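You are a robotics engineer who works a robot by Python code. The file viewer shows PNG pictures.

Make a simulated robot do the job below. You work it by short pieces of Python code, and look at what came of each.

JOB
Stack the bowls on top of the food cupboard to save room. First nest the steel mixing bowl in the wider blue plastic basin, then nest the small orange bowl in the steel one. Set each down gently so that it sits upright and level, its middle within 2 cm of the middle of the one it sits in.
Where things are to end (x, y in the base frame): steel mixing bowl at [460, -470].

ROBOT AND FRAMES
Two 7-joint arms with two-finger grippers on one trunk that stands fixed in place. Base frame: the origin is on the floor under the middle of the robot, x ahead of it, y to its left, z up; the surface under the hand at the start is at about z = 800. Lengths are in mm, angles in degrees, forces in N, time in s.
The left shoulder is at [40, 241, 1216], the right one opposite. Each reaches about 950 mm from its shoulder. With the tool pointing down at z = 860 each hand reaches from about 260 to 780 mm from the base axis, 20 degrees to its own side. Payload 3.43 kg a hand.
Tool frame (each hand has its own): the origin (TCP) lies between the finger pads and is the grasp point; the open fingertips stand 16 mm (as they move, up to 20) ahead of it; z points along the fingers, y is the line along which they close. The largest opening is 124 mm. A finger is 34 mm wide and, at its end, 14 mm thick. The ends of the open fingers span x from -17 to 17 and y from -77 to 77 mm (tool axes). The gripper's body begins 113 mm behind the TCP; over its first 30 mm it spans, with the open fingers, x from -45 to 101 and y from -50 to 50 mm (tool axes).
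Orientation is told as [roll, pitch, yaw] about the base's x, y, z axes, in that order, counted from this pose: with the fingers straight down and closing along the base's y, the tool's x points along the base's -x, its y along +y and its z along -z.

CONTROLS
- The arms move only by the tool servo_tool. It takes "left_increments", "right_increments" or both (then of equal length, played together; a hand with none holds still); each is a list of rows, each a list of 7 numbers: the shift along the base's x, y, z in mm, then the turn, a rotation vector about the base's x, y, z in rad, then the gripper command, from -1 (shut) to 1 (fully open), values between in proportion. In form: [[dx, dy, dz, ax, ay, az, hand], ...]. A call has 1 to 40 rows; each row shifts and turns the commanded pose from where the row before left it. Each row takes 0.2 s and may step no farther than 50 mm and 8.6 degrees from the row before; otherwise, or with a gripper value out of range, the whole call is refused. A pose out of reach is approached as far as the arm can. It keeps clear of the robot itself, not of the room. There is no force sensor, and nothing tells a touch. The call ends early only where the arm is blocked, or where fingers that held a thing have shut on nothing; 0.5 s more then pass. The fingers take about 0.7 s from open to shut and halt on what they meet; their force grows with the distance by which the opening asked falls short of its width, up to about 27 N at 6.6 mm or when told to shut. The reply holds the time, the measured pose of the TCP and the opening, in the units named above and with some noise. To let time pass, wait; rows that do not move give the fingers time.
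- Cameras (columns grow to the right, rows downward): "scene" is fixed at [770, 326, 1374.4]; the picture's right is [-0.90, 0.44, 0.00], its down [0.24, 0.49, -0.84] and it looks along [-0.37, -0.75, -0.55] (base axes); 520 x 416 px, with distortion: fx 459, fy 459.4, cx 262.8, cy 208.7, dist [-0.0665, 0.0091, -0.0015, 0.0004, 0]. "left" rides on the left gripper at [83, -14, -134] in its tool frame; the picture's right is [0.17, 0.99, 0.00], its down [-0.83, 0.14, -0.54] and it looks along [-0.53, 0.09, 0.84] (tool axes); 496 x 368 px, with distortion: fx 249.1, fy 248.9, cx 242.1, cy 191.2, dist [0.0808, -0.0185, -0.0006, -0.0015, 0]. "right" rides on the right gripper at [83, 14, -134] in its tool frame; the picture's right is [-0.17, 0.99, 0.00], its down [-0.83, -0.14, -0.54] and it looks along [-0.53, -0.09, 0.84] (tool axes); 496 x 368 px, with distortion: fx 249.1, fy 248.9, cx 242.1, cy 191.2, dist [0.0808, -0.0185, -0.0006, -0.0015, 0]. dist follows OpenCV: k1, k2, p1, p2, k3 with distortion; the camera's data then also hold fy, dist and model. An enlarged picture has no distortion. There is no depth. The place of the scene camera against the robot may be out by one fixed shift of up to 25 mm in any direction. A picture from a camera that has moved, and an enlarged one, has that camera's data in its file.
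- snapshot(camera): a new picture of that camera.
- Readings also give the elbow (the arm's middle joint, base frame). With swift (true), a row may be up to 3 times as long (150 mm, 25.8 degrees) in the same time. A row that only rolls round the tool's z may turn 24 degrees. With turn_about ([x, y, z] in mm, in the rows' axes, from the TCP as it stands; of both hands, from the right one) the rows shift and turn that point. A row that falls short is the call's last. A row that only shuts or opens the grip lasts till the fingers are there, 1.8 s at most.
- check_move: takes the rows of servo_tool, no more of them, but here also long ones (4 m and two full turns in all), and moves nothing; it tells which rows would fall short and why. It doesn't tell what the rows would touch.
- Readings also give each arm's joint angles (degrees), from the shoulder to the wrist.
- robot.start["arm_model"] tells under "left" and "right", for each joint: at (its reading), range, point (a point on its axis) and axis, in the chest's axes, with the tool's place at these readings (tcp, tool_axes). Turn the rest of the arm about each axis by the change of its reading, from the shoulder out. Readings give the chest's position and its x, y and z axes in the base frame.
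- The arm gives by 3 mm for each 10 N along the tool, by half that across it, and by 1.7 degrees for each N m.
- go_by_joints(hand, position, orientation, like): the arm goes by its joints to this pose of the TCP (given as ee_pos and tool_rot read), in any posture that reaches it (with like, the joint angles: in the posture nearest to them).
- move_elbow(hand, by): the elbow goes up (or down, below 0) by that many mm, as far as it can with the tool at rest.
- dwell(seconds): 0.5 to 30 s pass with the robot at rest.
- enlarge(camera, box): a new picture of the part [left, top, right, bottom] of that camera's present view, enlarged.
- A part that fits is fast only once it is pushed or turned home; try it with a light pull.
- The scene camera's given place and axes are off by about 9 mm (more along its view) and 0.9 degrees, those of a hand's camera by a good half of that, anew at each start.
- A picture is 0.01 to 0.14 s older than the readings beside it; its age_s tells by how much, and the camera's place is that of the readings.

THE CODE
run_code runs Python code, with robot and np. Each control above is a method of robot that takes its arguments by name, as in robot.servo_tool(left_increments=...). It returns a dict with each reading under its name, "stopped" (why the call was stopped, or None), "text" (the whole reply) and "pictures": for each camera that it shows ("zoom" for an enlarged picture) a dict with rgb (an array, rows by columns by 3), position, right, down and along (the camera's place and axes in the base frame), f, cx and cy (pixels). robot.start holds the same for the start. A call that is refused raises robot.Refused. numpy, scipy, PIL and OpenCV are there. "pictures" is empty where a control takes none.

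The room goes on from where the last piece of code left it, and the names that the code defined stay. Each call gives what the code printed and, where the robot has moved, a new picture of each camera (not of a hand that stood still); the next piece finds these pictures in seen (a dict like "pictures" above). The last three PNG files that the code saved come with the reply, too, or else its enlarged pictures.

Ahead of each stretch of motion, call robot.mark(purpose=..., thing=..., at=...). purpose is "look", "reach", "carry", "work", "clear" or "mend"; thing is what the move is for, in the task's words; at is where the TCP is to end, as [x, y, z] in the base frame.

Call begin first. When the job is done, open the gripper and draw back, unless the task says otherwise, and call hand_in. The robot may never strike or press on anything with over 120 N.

Request:
begin()

```text
The code runs in /workdir/runs/start0.
t: 0.0
left_ee_pos: [416.3, -10.3, 1125.9]
left_tool_rot: [-0.1, 0.1, -22.3]
left_grip_width: 124.2
left_joint angles: [115.4, 17.4, -93.2, 104.5, -99.6, 107.2, -150.3]
left_elbow: [363.5, 319.2, 1366.4]
right_ee_pos: [450.6, -514.8, 1106.5]
right_tool_rot: [0.1, 0.0, -22.4]
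right_grip_width: 124.2
right_joint angles: [96.6, -12.0, 76.1, 96.7, 33.6, 131.5, 67.9]
right_elbow: [400.1, -193.7, 1265.5]
chest position: [0.6, 0.4, 1215.4]
chest axes: [[1.0, 0.0, 0.0], [0.0, 1.0, 0.0], [0.0, 0.0, 1.0]]
at 0 s; pictures: scene, right, left
```

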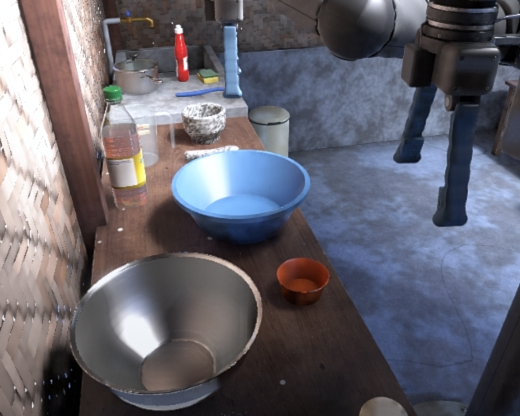

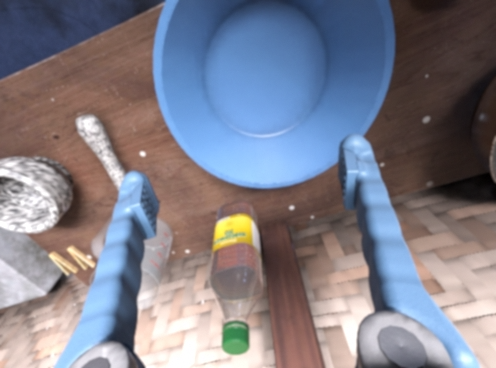

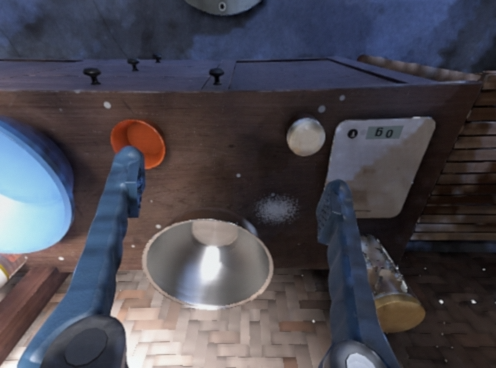

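```python
import numpy as np, cv2
from PIL import Image
S=robot.start
print(S.keys())
for k,p in S['pictures'].items():
    print(k,{a:(b if a!='rgb' else b.shape) for a,b in p.items()})
print(S['arm_model'])
for k,p in S['pictures'].items():
    Image.fromarray(p['rgb']).resize((p['rgb'].shape[1]*3,p['rgb'].shape[0]*3),Image.BICUBIC).save(f'{k}0.png')
```

```text
dict_keys(['stopped', 'text', 't', 'left_ee_pos', 'left_tool_rot', 'left_grip_width', 'left_joint angles', 'left_elbow', 'right_ee_pos', 'right_tool_rot', 'right_grip_width', 'right_joint angles', 'right_elbow', 'chest position', 'chest axes', 'pictures', 'arm_model'])
scene {'position': array([ 770. ,  326. , 1374.4]), 'right': array([-0.8987,  0.4387,  0.    ]), 'down': array([ 0.2406,  0.493 , -0.8361]), 'along': array([-0.3668, -0.7514, -0.5486]), 'f': 459.0, 'cx': 262.8, 'cy': 208.7, 'fy': 459.4, 'dist': array([-0.0665,  0.0091, -0.0015,  0.0004,  0.    ]), 'model': 'radial', 'age_s': 0.016, 'rgb': (416, 520, 3)}
right {'position': array([ 380.1, -469.8, 1241.2]), 'right': array([0.5284, 0.8489, 0.0009]), 'down': array([ 0.715 , -0.4457,  0.5385]), 'along': array([ 0.4576, -0.2839, -0.8427]), 'f': 249.1, 'cx': 242.1, 'cy': 191.2, 'fy': 248.9, 'dist': array([ 0.0808, -0.0185, -0.0006, -0.0015,  0.    ]), 'model': 'radial', 'age_s': 0.022, 'rgb': (368, 496, 3)}
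left {'position': array([ 332.4,    9.2, 1260.5]), 'right': array([ 0.2199,  0.9756, -0.001 ]), 'down': array([ 0.8215, -0.1846,  0.5396]), 'along': array([ 0.5263, -0.1194, -0.8419]), 'f': 249.1, 'cx': 242.1, 'cy': 191.2, 'fy': 248.9, 'dist': array([ 0.0808, -0.0185, -0.0006, -0.0015,  0.    ]), 'model': 'radial', 'age_s': 0.038, 'rgb': (368, 496, 3)}
{'left': {'at': [115.37, 17.38, -93.2, 104.51, -99.56, 107.16, -150.28], 'range': [[-66.0, 170.0], [-23.0, 147.0], [-147.0, 147.0], [2.0, 144.0], [-164.0, 164.0], [-164.0, 164.0], [-172.0, 172.0]], 'point': [[40.0, 168.3, 0.0], [40.0, 241.2, 0.0], [134.8, 274.1, 44.9], [365.0, 320.9, 152.2], [400.6, 216.3, 162.2], [416.0, -9.4, 156.0], [416.0, -9.5, 101.0]], 'axis': [[0.0, -1.0, 0.0], [-0.4285, 0.0, 0.9035], [-0.8623, -0.2987, -0.4089], [0.4128, 0.0532, -0.9093], [-0.0679, 0.9973, 0.0276], [0.6822, 0.5342, 0.4992], [0.0003, 0.0014, 1.0]], 'slides': [False, False, False, False, False, False, False], 'tcp': [415.9, -9.7, -89.0], 'tool_axes': [[-0.9255, 0.3787, -0.0003], [0.3787, 0.9255, -0.0014], [-0.0003, -0.0014, -1.0]]}, 'right': {'at': [96.6, -11.98, 76.09, 96.69, 33.6, 131.48, 67.87], 'range': [[-66.0, 170.0], [-23.0, 147.0], [-147.0, 147.0], [2.0, 144.0], [-164.0, 164.0], [-164.0, 164.0], [-172.0, 172.0]], 'point': [[40.0, -168.4, 0.0], [40.0, -241.3, 0.0], [146.8, -218.4, 12.3], [401.3, -194.9, 49.3], [438.3, -294.9, 80.1], [451.4, -513.7, 136.0], [451.4, -513.8, 81.0]], 'axis': [[0.0, -1.0, 0.0], [0.1149, 0.0, -0.9934], [0.9717, 0.2075, 0.1124], [0.1611, -0.2351, -0.9585], [0.0581, -0.9673, 0.247], [0.6173, -0.6076, -0.4997], [0.0003, -0.0005, -1.0]], 'slides': [False, False, False, False, False, False, False], 'tcp': [451.5, -513.9, -109.0], 'tool_axes': [[-0.9245, 0.3812, -0.0005], [0.3812, 0.9245, -0.0004], [0.0003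, -0.0005, -1.0]]}}
at 0 s; pictures: scene0.png, right0.png, left0.png
```

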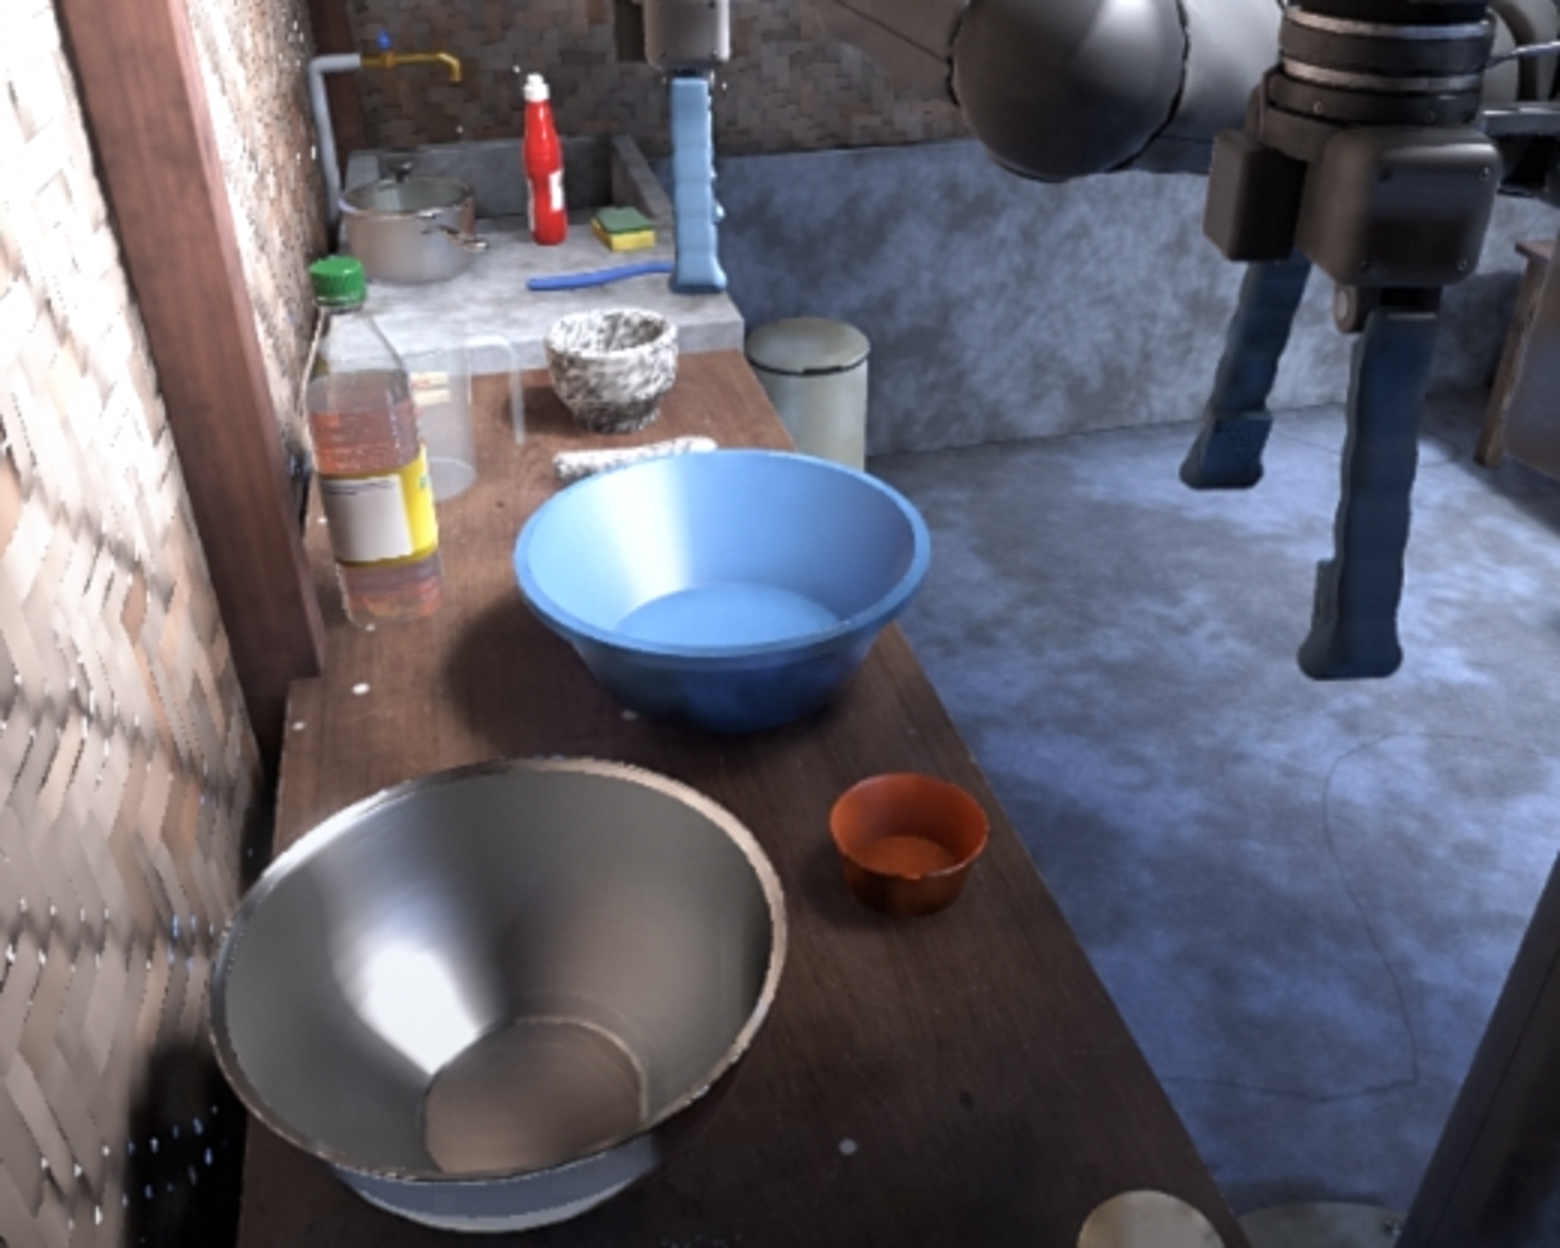

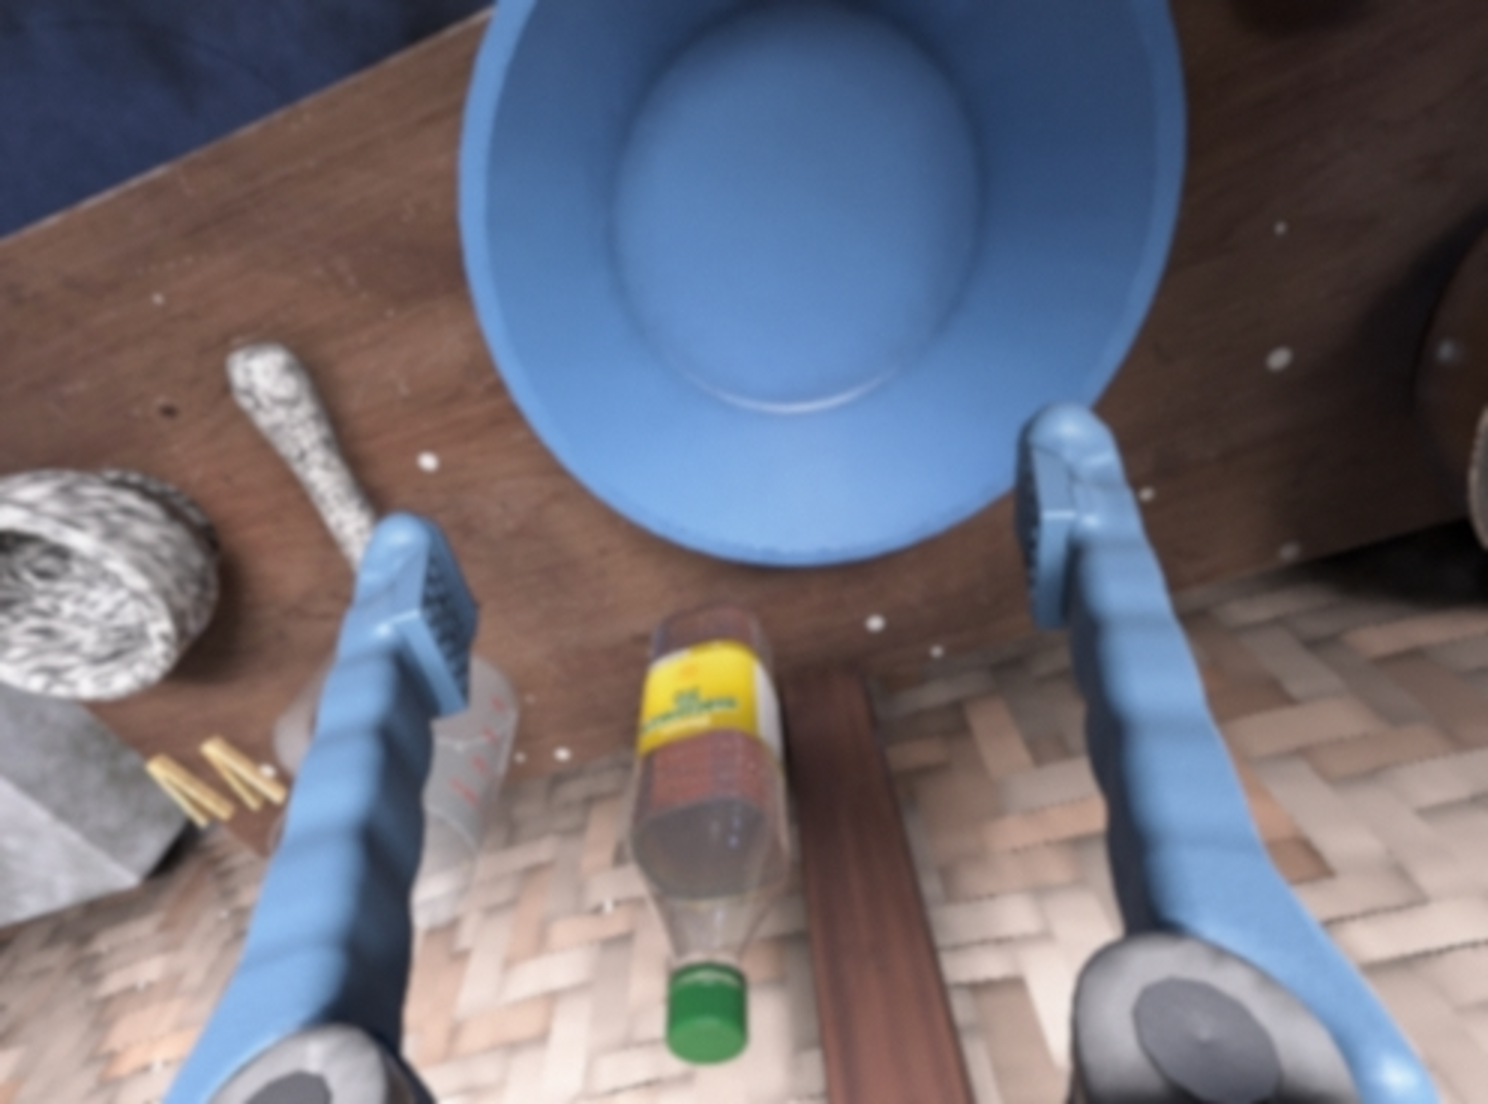

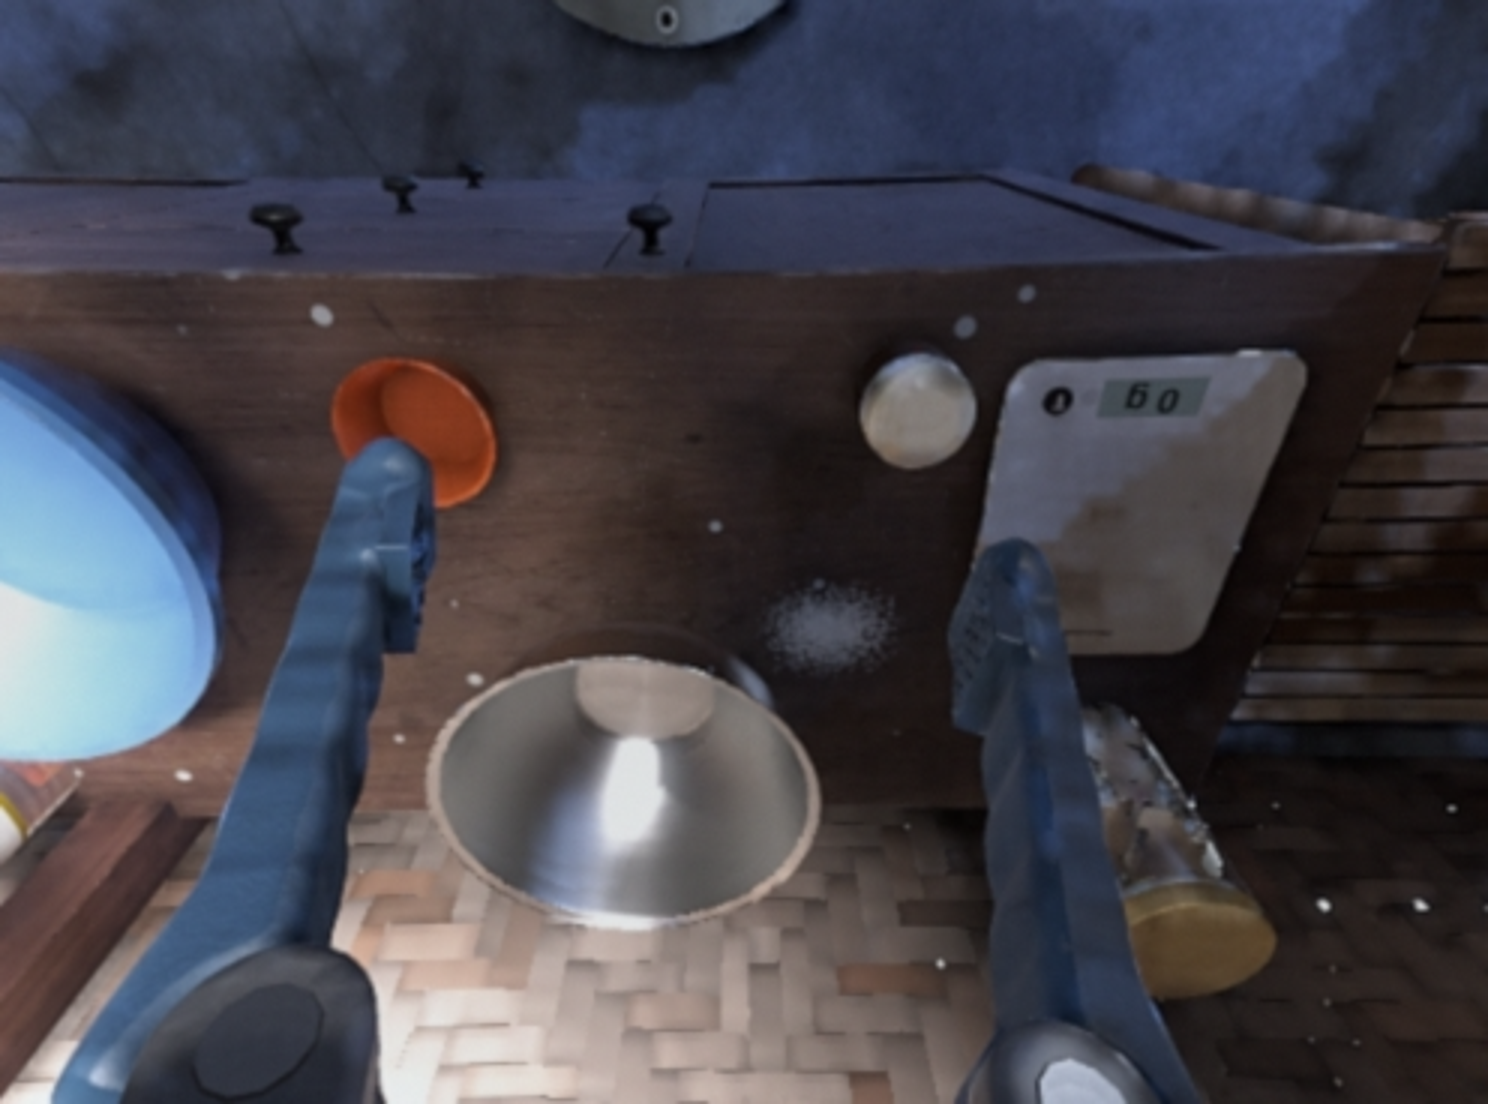

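```python
Z={}
Z['s_steel']=robot.enlarge(camera='scene',box=[55,235,280,415])['pictures']['zoom']
Z['s_blue']=robot.enlarge(camera='scene',box=[160,130,325,262])['pictures']['zoom']
Z['l_steel']=robot.enlarge(camera='left',box=[125,195,290,318])['pictures']['zoom']
for k,p in Z.items():
    print(k,{a:(b if a!='rgb' else b.shape) for a,b in p.items()})
```

```text
s_steel {'position': array([ 770. ,  326. , 1374.4]), 'right': array([-0.8987,  0.4387,  0.    ]), 'down': array([ 0.2406,  0.493 , -0.8361]), 'along': array([-0.3668, -0.7514, -0.5486]), 'f': 1028.4, 'cx': 480.2, 'cy': -58.9, 'age_s': 0.016, 'rgb': (417, 520, 3)}
s_blue {'position': array([ 770. ,  326. , 1374.4]), 'right': array([-0.8987,  0.4387,  0.    ]), 'down': array([ 0.2406,  0.493 , -0.8361]), 'along': array([-0.3668, -0.7514, -0.5486]), 'f': 1441.0, 'cx': 324.2, 'cy': 248.4, 'age_s': 0.016, 'rgb': (417, 520, 3)}
l_steel {'position': array([ 332.4,    9.2, 1260.5]), 'right': array([ 0.2199,  0.9756, -0.001 ]), 'down': array([ 0.8215, -0.1846,  0.5396]), 'along': array([ 0.5263, -0.1194, -0.8419]), 'f': 759.2, 'cx': 350.3, 'cy': -11.1, 'age_s': 0.038, 'rgb': (369, 496, 3)}
at 0 s; pictures: 002_zoom.png, 003_zoom.png, 004_zoom.png
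```

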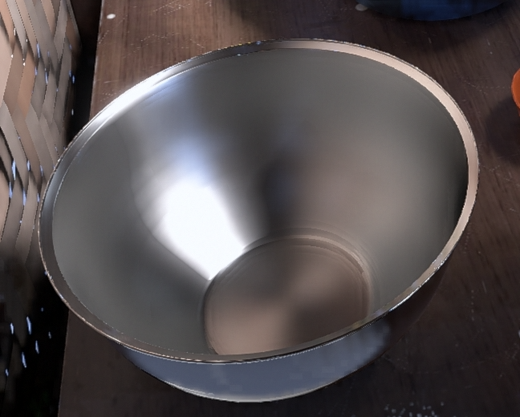

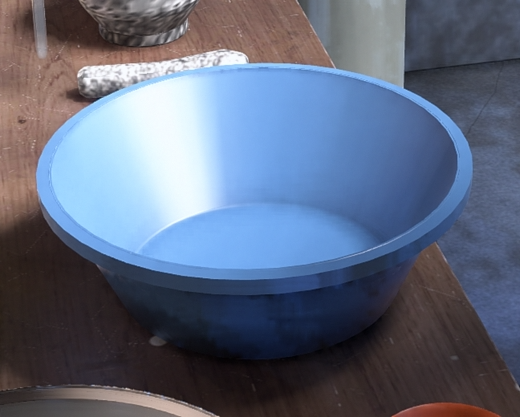

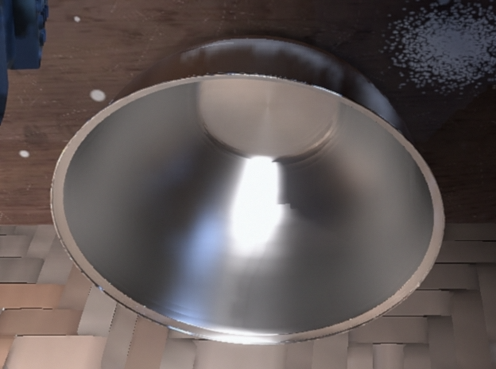

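```python
from scipy.optimize import least_squares
from scipy.spatial.transform import Rotation as Rot
def Kof(p): return np.array([[p['f'],0,p['cx']],[0,p.get('fy',p['f']),p['cy']],[0,0,1.]])
def Dof(p): return np.array(p.get('dist',np.zeros(5)),float)
def Rof(p): return np.array([p['right'],p['down'],p['along']],float)
def rays(p,uv):
    uv=np.array(uv,float).reshape(-1,1,2)
    n=cv2.undistortPoints(uv,Kof(p),Dof(p)).reshape(-1,2)
    d=np.c_[n,np.ones(len(n))]@Rof(p)
    return d/np.linalg.norm(d,axis=1,keepdims=True)
def onz(p,uv,z):
    d=rays(p,uv);o=np.array(p['position'],float)
    return o+d*((z-o[2])/d[:,2])[:,None]
def proj(p,X):
    X=np.array(X,float).reshape(-1,3)
    c=(X-p['position'])@Rof(p).T
    return cv2.projectPoints(c,np.zeros(3),np.zeros(3),Kof(p),Dof(p))[0].reshape(-1,2)
def tri(obs):
    A=np.zeros((3,3));b=np.zeros(3)
    for p,uv in obs:
        d=rays(p,uv)[0];M=np.eye(3)-np.outer(d,d);A+=M;b+=M@p['position']
    X=np.linalg.solve(A,b)
    return X,[np.round(proj(p,X)[0]-np.array(uv),1) for p,uv in obs]
P0=S['pictures']
def u3(l): return (np.array(l,float)+0.5)/3-0.5
def circ2(xy):
    A=np.c_[2*xy,np.ones(len(xy))];s=np.linalg.lstsq(A,(xy**2).sum(1),rcond=None)[0]
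    r=np.sqrt(s[2]+s[0]**2+s[1]**2)
    return s[0],s[1],r,np.std(np.linalg.norm(xy-s[:2],axis=1))
# marks
print('spot A',tri([(P0['scene'],u3([848,1146])),(P0['left'],u3([715,526]))]))
print('dark',tri([(P0['scene'],u3([966,1100])),(P0['left'],u3([692,437]))]))
print('spot B',tri([(P0['scene'],u3([361,688])),(P0['left'],u3([183,775])),(P0['right'],u3([875,623]))]))
print('spot B lr',tri([(P0['left'],u3([183,775])),(P0['right'],u3([875,623]))]))
print('spot C lr',tri([(P0['left'],u3([475,679])),(P0['right'],u3([1279,358]))]))
print('spot D lr',tri([(P0['left'],u3([400,738])),(P0['right'],u3([1146,493]))]))
print('spot E lr',tri([(P0['left'],u3([454,604])),(P0['right'],u3([1280,228]))]))
print('dark2',tri([(P0['scene'],u3([500,510])),(P0['right'],u3([168,410]))]))
st_s=[(39,232),(48,188),(75,140),(120,97),(180,62),(240,44),(300,39),(360,46),(420,71),(460,108),(479,160),(474,210),(445,262),(400,304),(340,338),(270,357),(200,362),(140,351),(90,324),(55,285)]
st_l=[(51,192),(60,156),(90,119),(140,91),(200,76),(250,74),(310,84),(370,111),(415,149),(440,190),(445,222),(432,268),(390,309),(330,335),(260,344),(190,335),(130,311),(80,270),(58,230)]
for z in (900,910,920,930,940,950,960):
    print(z,np.round(circ2(onz(Z['s_steel'],st_s,z)[:,:2]),1),np.round(circ2(onz(Z['l_steel'],st_l,z)[:,:2]),1))
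bl_s=[(37,178),(48,143),(80,112),(130,86),(190,70),(260,63),(330,68),(390,84),(440,111),(466,142),(472,170),(460,204),(420,238),(360,263),(290,277),(230,280),(160,272),(100,251),(55,219)]
bl_r=u3([(495,5),(470,90),(459,190),(468,300),(505,420),(570,505),(660,545),(790,568),(900,548),(1000,498),(1120,365),(1165,260),(1186,130),(1180,50)])
for z in (880,890,900,910,920,930,940):
    print(z,np.round(circ2(onz(Z['s_blue'],bl_s,z)[:,:2]),1),np.round(circ2(onz(P0['right'],bl_r,z)[:,:2]),1))
```

```text
spot A (array([568.02467161, -44.18575097, 805.61291561]), [array([-6.4, -5.7]), array([ 4.2, -4.2])])
dark (array([502.14718923, -43.3779281 , 803.78399961]), [array([-6.9, -5.4]), array([ 4.7, -4.8])])
spot B (array([ 705.44703026, -541.56055146,  800.7627412 ]), [array([-5.6, -3.6]), array([-0.4, -3. ]), array([ 1.9, -3.5])])
spot B lr (array([ 716.02498314, -549.70894197,  797.53372134]), [array([-0.1, -0.6]), array([0.4, 0.6])])
spot C lr (array([ 666.35008744, -271.41302716,  801.25853309]), [array([-0.4, -1.7]), array([1.4, 2. ])])
spot D lr (array([ 713.93155938, -356.39992871,  799.85946241]), [array([-0.3, -1.4]), array([1.1, 1.6])])
spot E lr (array([ 595.19411464, -258.45223797,  800.71563248]), [array([-0.7, -2.1]), array([1.6, 2.6])])
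dark2 (array([  398.8480984 , -1016.81446307,   625.58387985]), [array([21.2,  2.1]), array([14.4, 26.8])])
900 [ 6.889e+02 -1.451e+02  1.333e+02  5.000e-01] [ 737.7 -155.4  138.2    0.9]
910 [ 6.906e+02 -1.351e+02  1.305e+02  5.000e-01] [ 726.5 -150.8  134.4    0.9]
920 [ 6.923e+02 -1.252e+02  1.277e+02  5.000e-01] [ 715.2 -146.2  130.6    0.9]
930 [ 6.940e+02 -1.153e+02  1.249e+02  5.000e-01] [ 704.  -141.7  126.7    0.9]
940 [ 6.957e+02 -1.053e+02  1.221e+02  5.000e-01] [ 692.8 -137.1  122.9    0.8]
950 [ 6.974e+02 -9.540e+01  1.193e+02  5.000e-01] [ 681.5 -132.5  119.1    0.8]
960 [ 6.992e+02 -8.550e+01  1.165e+02  5.000e-01] [ 670.3 -128.   115.2    0.8]
880 [ 431.9 -474.2  148.8    0.6] [ 461.4 -477.7  156.6    3.5]
890 [ 438.7 -458.   145.8    0.6] [ 459.2 -477.5  152.3    3.4]
900 [ 445.6 -441.8  142.7    0.6] [ 456.9 -477.3  148.     3.3]
910 [ 452.4 -425.6  139.7    0.6] [ 454.7 -477.1  143.6    3.2]
920 [ 459.3 -409.4  136.7    0.6] [ 452.4 -476.9  139.3    3.1]
930 [ 466.1 -393.2  133.7    0.6] [ 450.2 -476.6  134.9    3. ]
940 [ 472.9 -377.   130.7    0.6] [ 447.9 -476.4  130.6    2.9]
at 0 s; pictures: none, as the robot has not moved
```

```python
np.set_printoptions(suppress=True,precision=2,linewidth=160)
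def zoom(key,cam,box,scale=2):
    p=robot.enlarge(camera=cam,box=box)['pictures']['zoom'];Z[key]=p
    im=Image.fromarray(p['rgb']);im.resize((im.width*scale,im.height*scale),Image.BICUBIC).save(key+'.png')
    return p
zoom('r_blue','right',[135,0,415,208])
zoom('l_or','left',[95,108,180,172])
zoom('s_or','scene',[265,248,342,310])
```

```text
at 0 s; pictures: r_blue.png, l_or.png, s_or.png
```

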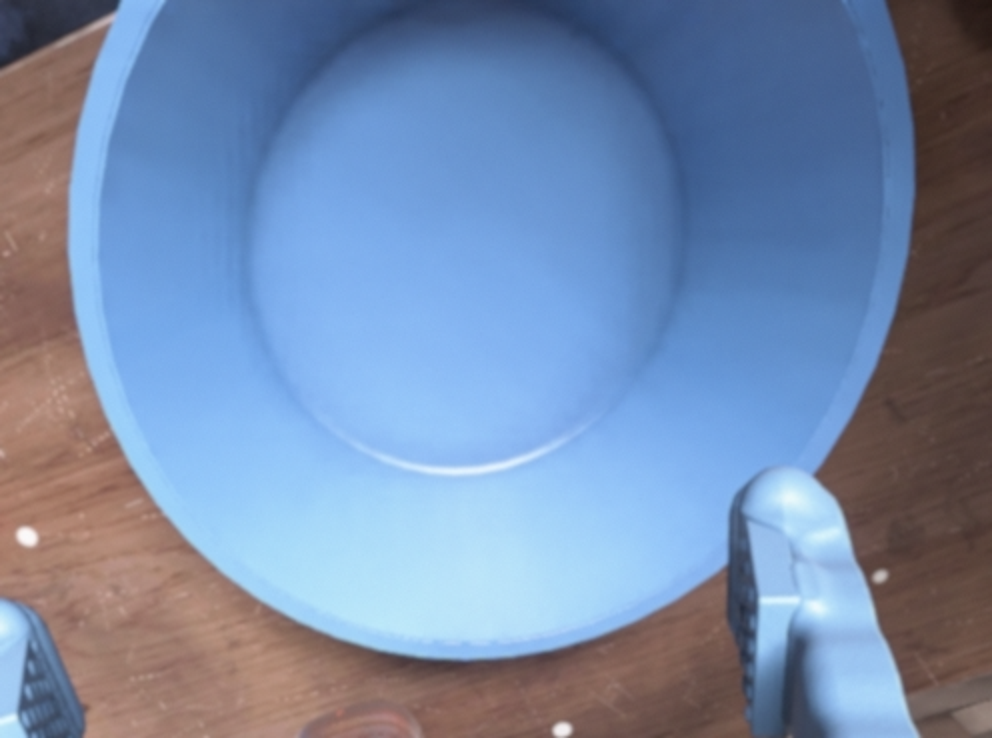

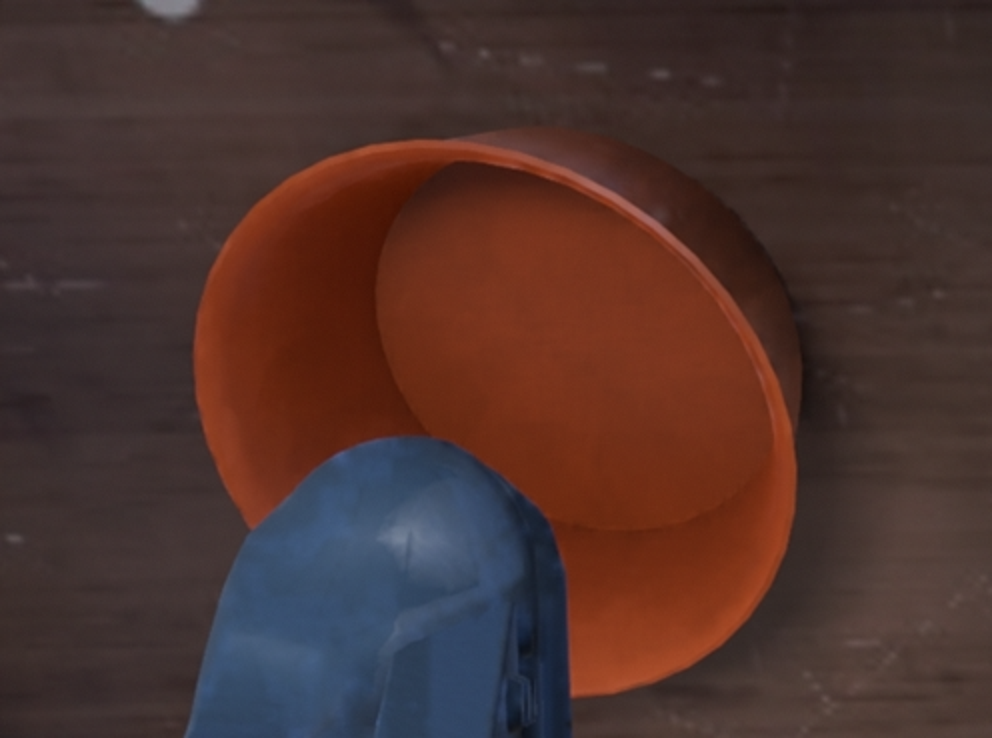

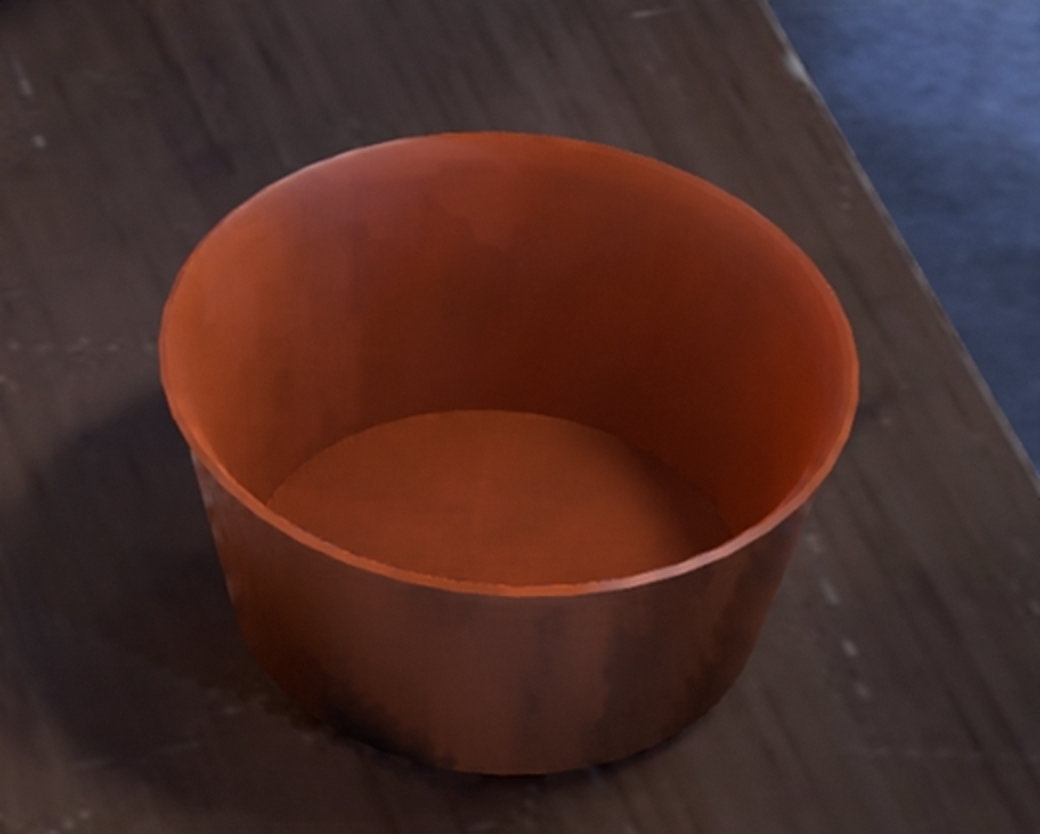

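```python
def u2(l): return (np.array(l,float)+0.5)/2-0.5
zoom('l_blue','left',[0,105,200,265])
zoom('s_lf','scene',[370,90,520,235])
zoom('s_rf','scene',[170,10,290,106])
bl_r=u2([(118,3),(92,75),(74,170),(68,240),(76,320),(100,405),(150,497),(215,566),(300,623),(390,652),(470,660),(560,649),(640,622),(715,576),(820,466),(870,380),(903,275),(914,170),(906,80),(886,5)])
for z in (880,890,900,910,920):
    print(z,np.round(circ2(onz(Z['r_blue'],bl_r,z)[:,:2]),1))
bl_rin=u2([(145,5),(118,80),(102,170),(98,240),(106,320),(130,400),(175,490),(400,638),(470,643),(560,632),(805,445),(848,360),(876,260),(884,170),(876,90),(850,5)])
for z in (880,890,900,910,920):
    print(z,np.round(circ2(onz(Z['r_blue'],bl_rin,z)[:,:2]),1))
bl_rb=u2([(250,250),(262,185),(300,100),(360,38),(460,3),(560,22),(640,95),(680,190),(680,260),(650,350),(590,425),(520,462),(455,472),(390,460),(330,425),(275,350)])
print(np.round(circ2(onz(Z['r_blue'],bl_rb,806)[:,:2]),1))
```

```text
880 [ 460.2 -473.7  155.1    0.4]
890 [ 457.9 -473.6  150.8    0.4]
900 [ 455.7 -473.5  146.5    0.4]
910 [ 453.5 -473.4  142.2    0.4]
920 [ 451.3 -473.3  137.9    0.4]
880 [ 459.5 -473.6  145.1    1.4]
890 [ 457.3 -473.5  141.1    1.4]
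900 [ 455.1 -473.4  137.1    1.3]
910 [ 452.9 -473.3  133.1    1.3]
920 [ 450.7 -473.2  129.     1.3]
[ 455.3 -472.7   94.7    0.5]
at 0 s; pictures: l_blue.png, s_lf.png, s_rf.png
```

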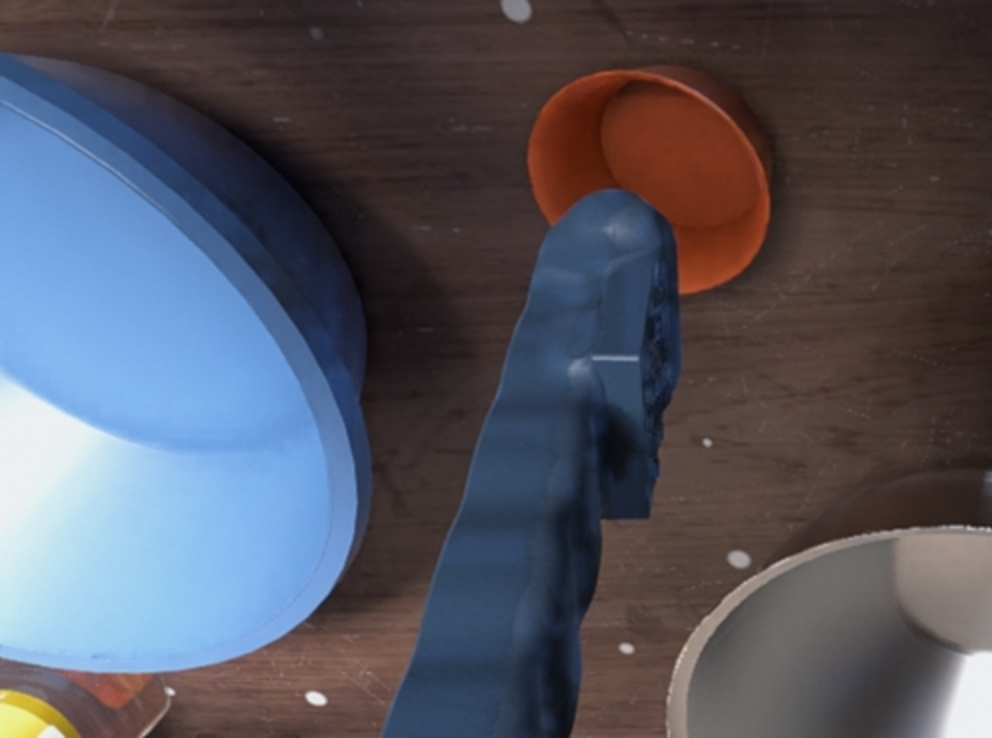

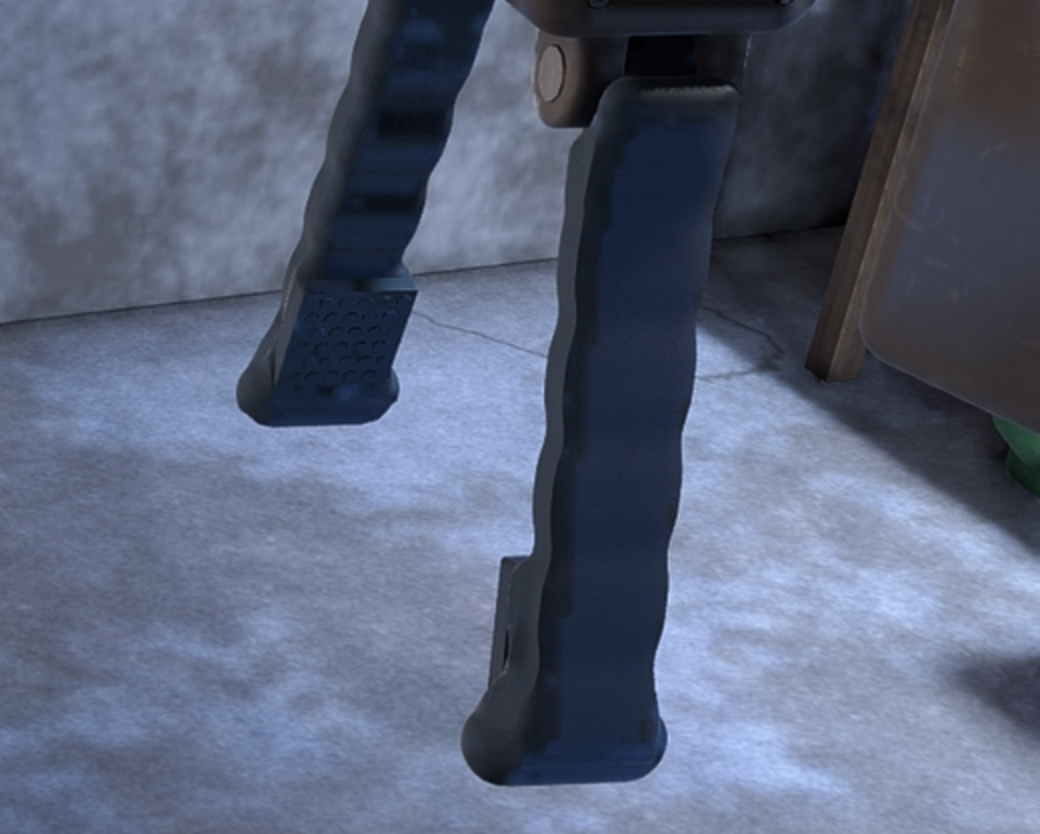

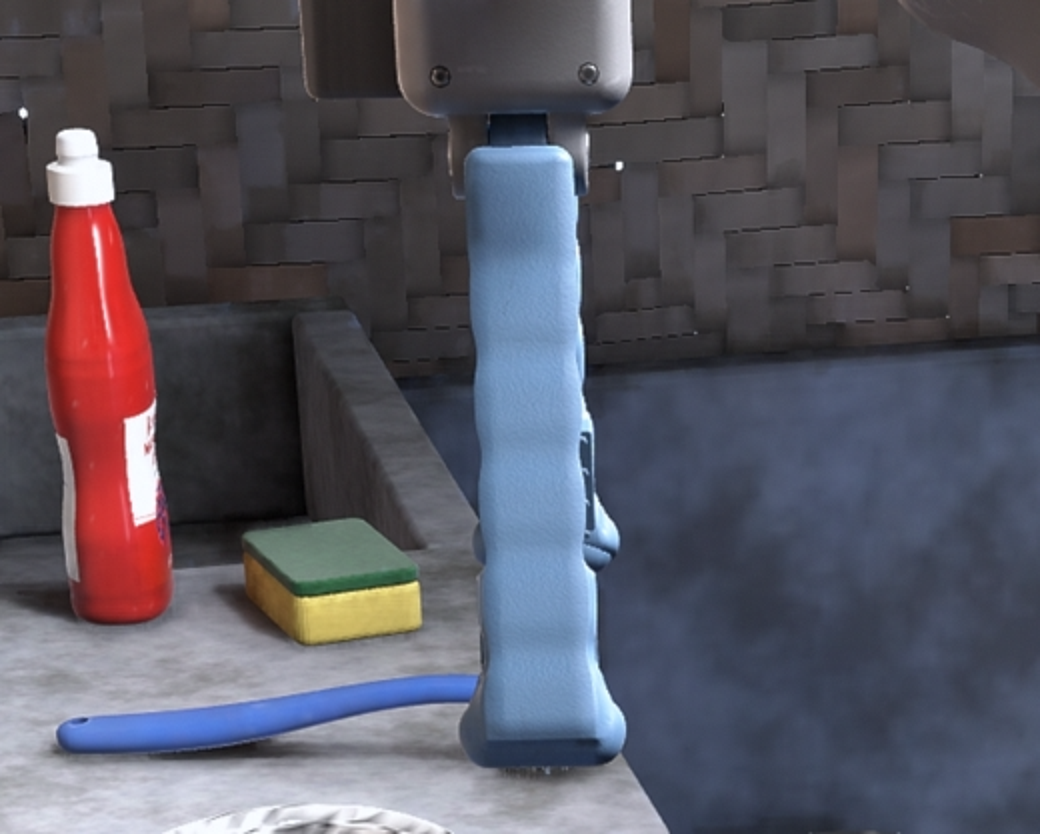

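```python
R0=np.diag([-1.,1,-1])
def toolR(rpy): return Rot.from_euler('xyz',rpy,degrees=True).as_matrix()@R0
def rpyof(R): return Rot.from_matrix(R@R0).as_euler('xyz',degrees=True)
def corr(p,c):
    # c: rotvec(cam frame, rad), shift (cam frame)
    q=dict(p);R=Rof(p);u,_,vt=np.linalg.svd(R);R=u@vt
    R2=Rot.from_rotvec(c[:3]).as_matrix()@R
    q['right'],q['down'],q['along']=R2
    q['position']=np.array(p['position'])+R.T@c[3:6]
    return q
or_l=u2([(194,360),(205,285),(245,213),(320,160),(410,139),(500,147),(580,177),(660,228),(730,298),(778,385),(797,475),(785,560),(740,630),(670,678),(590,696),(245,522),(210,445)])
or_s=u2([(160,345),(178,275),(235,210),(330,157),(420,135),(500,131),(600,141),(700,177),(790,238),(845,310),(859,375),(842,450),(790,515),(700,568),(600,594),(520,598),(420,586),(320,550),(230,492),(178,420)])
or_lb=u2([(376,290),(388,228),(440,170),(395,380),(425,432),(560,522),(630,531),(700,517),(760,470)])
or_sb=u2([(270,497),(320,450),(400,418),(480,409),(560,418),(640,448),(705,495)])
bl_l=u2([(5,78),(90,128),(170,195),(250,277),(310,358),(345,430),(357,490),(348,560),(315,612),(260,648),(190,668),(120,673),(50,668),(5,659)])
bl_lb=u2([(10,375),(70,412),(140,442),(210,455),(270,450)])
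bl_sb=[(140,252),(165,229),(210,210),(260,202),(310,206),(350,220),(378,240)]
st_sb=[(205,330),(205,298),(220,270),(250,247),(295,236),(335,245),(362,270),(369,300),(212,347)]
st_lb=[(197,100),(203,125),(225,148),(262,160),(300,155),(325,137),(338,112)]
circ={'steel':[('scene',Z['s_steel'],st_s),('left',Z['l_steel'],st_l)],
'blue':[('scene',Z['s_blue'],bl_s),('left',Z['l_blue'],bl_l),('right',Z['r_blue'],bl_r)],
'or':[('scene',Z['s_or'],or_s),('left',Z['l_or'],or_l)],
'orb':[('scene',Z['s_or'],or_sb),('left',Z['l_or'],or_lb)],
'blueb':[('scene',Z['s_blue'],bl_sb),('left',Z['l_blue'],bl_lb),('right',Z['r_blue'],bl_rb)],
'steelb':[('scene',Z['s_steel'],st_sb),('left',Z['l_steel'],st_lb)]}
c0={'steel':[700,-140,935,125],'blue':[456,-473,900,146],'or':[430,-200,850,48],'orb':[430,-200,803,38],'blueb':[456,-473,805,95],'steelb':[700,-140,805,60]}
marks=[[('scene',u3([848,1146])),('left',u3([715,526]))],
[('scene',u3([966,1100])),('left',u3([692,437]))],
[('scene',u3([361,688])),('left',u3([183,775])),('right',u3([875,623]))],
[('left',u3([475,679])),('right',u3([1279,358]))],
[('left',u3([400,738])),('right',u3([1146,493]))],
[('left',u3([454,604])),('right',u3([1280,228]))],
[('scene',u3([298,725])),('right',u3([937,652]))],
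]
def tp(st,h,v): return np.array(st[h+'_ee_pos'])+toolR(st[h+'_tool_rot'])@np.array(v,float)
known=[('scene',Z['s_lf'],u2([565,742]),tp(S,'left',[0,69.5,9])),('scene',Z['s_lf'],u2([318,396]),tp(S,'left',[0,-69.5,9])),
('scene',Z['s_rf'],u2([543,733]),tp(S,'right',[0,69.5,9])),('scene',Z['s_rf'],u2([547,543]),tp(S,'right',[0,-69.5,9]))]
cams=['scene','left','right'];names=list(circ)
def unpack(x):
    C={c:x[6*i:6*i+6] for i,c in enumerate(cams)}
    G={n:x[18+4*i:22+4*i] for i,n in enumerate(names)}
    M=x[18+4*len(names):-1].reshape(-1,2)
    return C,G,M,x[-1]
def res(x,verb=False):
    C,G,M,zt=unpack(x);r=[]
    for c in cams:
        r+=list(C[c][:3]/np.radians(0.6 if c=='scene' else 0.35))+list(C[c][3:]/(14 if c=='scene' else 3))
    for n in names:
        for c,p,uv in circ[n]:
            X=onz(corr(p,C[c]),uv,G[n][2]);e=np.linalg.norm(X[:,:2]-G[n][:2],axis=1)-G[n][3]
            if verb: print(n,c,e.std().round(2),e.mean().round(2))
            r+=list(e/(3 if n in('blueb','steelb') else 1))
    for n in ('or','blue','steel'): r+=list((G[n][:2]-G[n+'b'][:2])/0.5)
    for m,X in zip(marks,M):
        for c,uv in m:
            e=proj(corr(P0[c],C[c]),[*X,zt])[0]-uv
            if verb: print('mark',c,e)
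            r+=list(e/0.5)
    for c,p,uv,X in known:
        q=corr(p,C[c]);e=(proj(q,X)[0]-uv)/p['f']*np.linalg.norm(X-q['position'])
        if verb: print('known',e)
        r+=list(e/1.2)
    r.append((zt-800)/5)
    return np.array(r)
x0=np.r_[np.zeros(18),np.concatenate([c0[n] for n in names]),np.concatenate([onz(P0[m[-1][0]],m[-1][1],800)[0,:2] for m in marks]),800]
sol=least_squares(res,x0,x_scale='jac',loss='soft_l1')
res(sol.x,True);C,G,M,zt=unpack(sol.x)
for c in cams: print(c,np.degrees(C[c][:3]),C[c][3:])
print(G,zt)
```

```text
steel scene 0.46 0.04
steel left 0.59 -0.05
blue scene 0.43 -0.09
blue left 0.9 -0.07
blue right 0.44 0.08
or scene 0.18 0.09
or left 0.25 -0.11
orb scene 0.1 0.02
orb left 0.14 -0.02
blueb scene 1.4 0.52
blueb left 1.2 -1.23
blueb right 0.7 0.12
steelb scene 1.02 -0.68
steelb left 0.84 0.8
mark scene [0.03 0.1 ]
mark left [-0.14  0.02]
mark scene [ 0.1  -0.35]
mark left [0.3  0.21]
mark scene [0.28 0.26]
mark left [0.01 0.2 ]
mark right [-0.08  0.17]
mark left [ 0.05 -0.01]
mark right [-0.03 -0.  ]
mark left [-0.2  -0.04]
mark right [0.16 0.05]
mark left [ 0.12 -0.14]
mark right [-0.05  0.06]
mark scene [0.21 0.39]
mark right [-0.11  0.3 ]
known [0.09 1.27]
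known [0.12 0.22]
known [ 0.47 -0.64]
known [-0.1  -0.27]
scene [-0.13  0.66  0.08] [-11.44  -7.96  -0.91]
left [-0.4   0.36  0.34] [ 4.45 -1.93 -5.61]
right [ 0.21  0.18 -0.91] [ 0.82 -1.91  1.13]
{'steel': array([ 706.63, -141.98,  923.24,  129.51]), 'blue': array([ 457.43, -472.1 ,  899.3 ,  146.22]), 'or': array([ 455.02, -205.7 ,  844.13,   45.84]), 'orb': array([ 455.06, -205.7 ,  804.01,   33.97]), 'blueb': array([ 457.23, -471.88,  805.97,   94.28]), 'steelb': array([ 706.82, -141.97,  804.89,   55.23])} 798.3049258017779
at 0 s; pictures: none, as the robot has not moved
```

```python
def zoomg(key,cam,box,scale=2,g=0.6):
    p=robot.enlarge(camera=cam,box=box)['pictures']['zoom'];Z[key]=p
    a=(255*(p['rgb']/255.)**g).astype(np.uint8)
    im=Image.fromarray(a);im.resize((im.width*scale,im.height*scale),Image.BICUBIC).save(key+'.png')
    return p
zoomg('s_st2','scene',[165,305,302,415])
zoomg('l_st2','left',[150,195,275,288])
zoomg('r_st2','right',[340,65,496,215])
```

```text
at 0 s; pictures: s_st2.png, l_st2.png, r_st2.png
```

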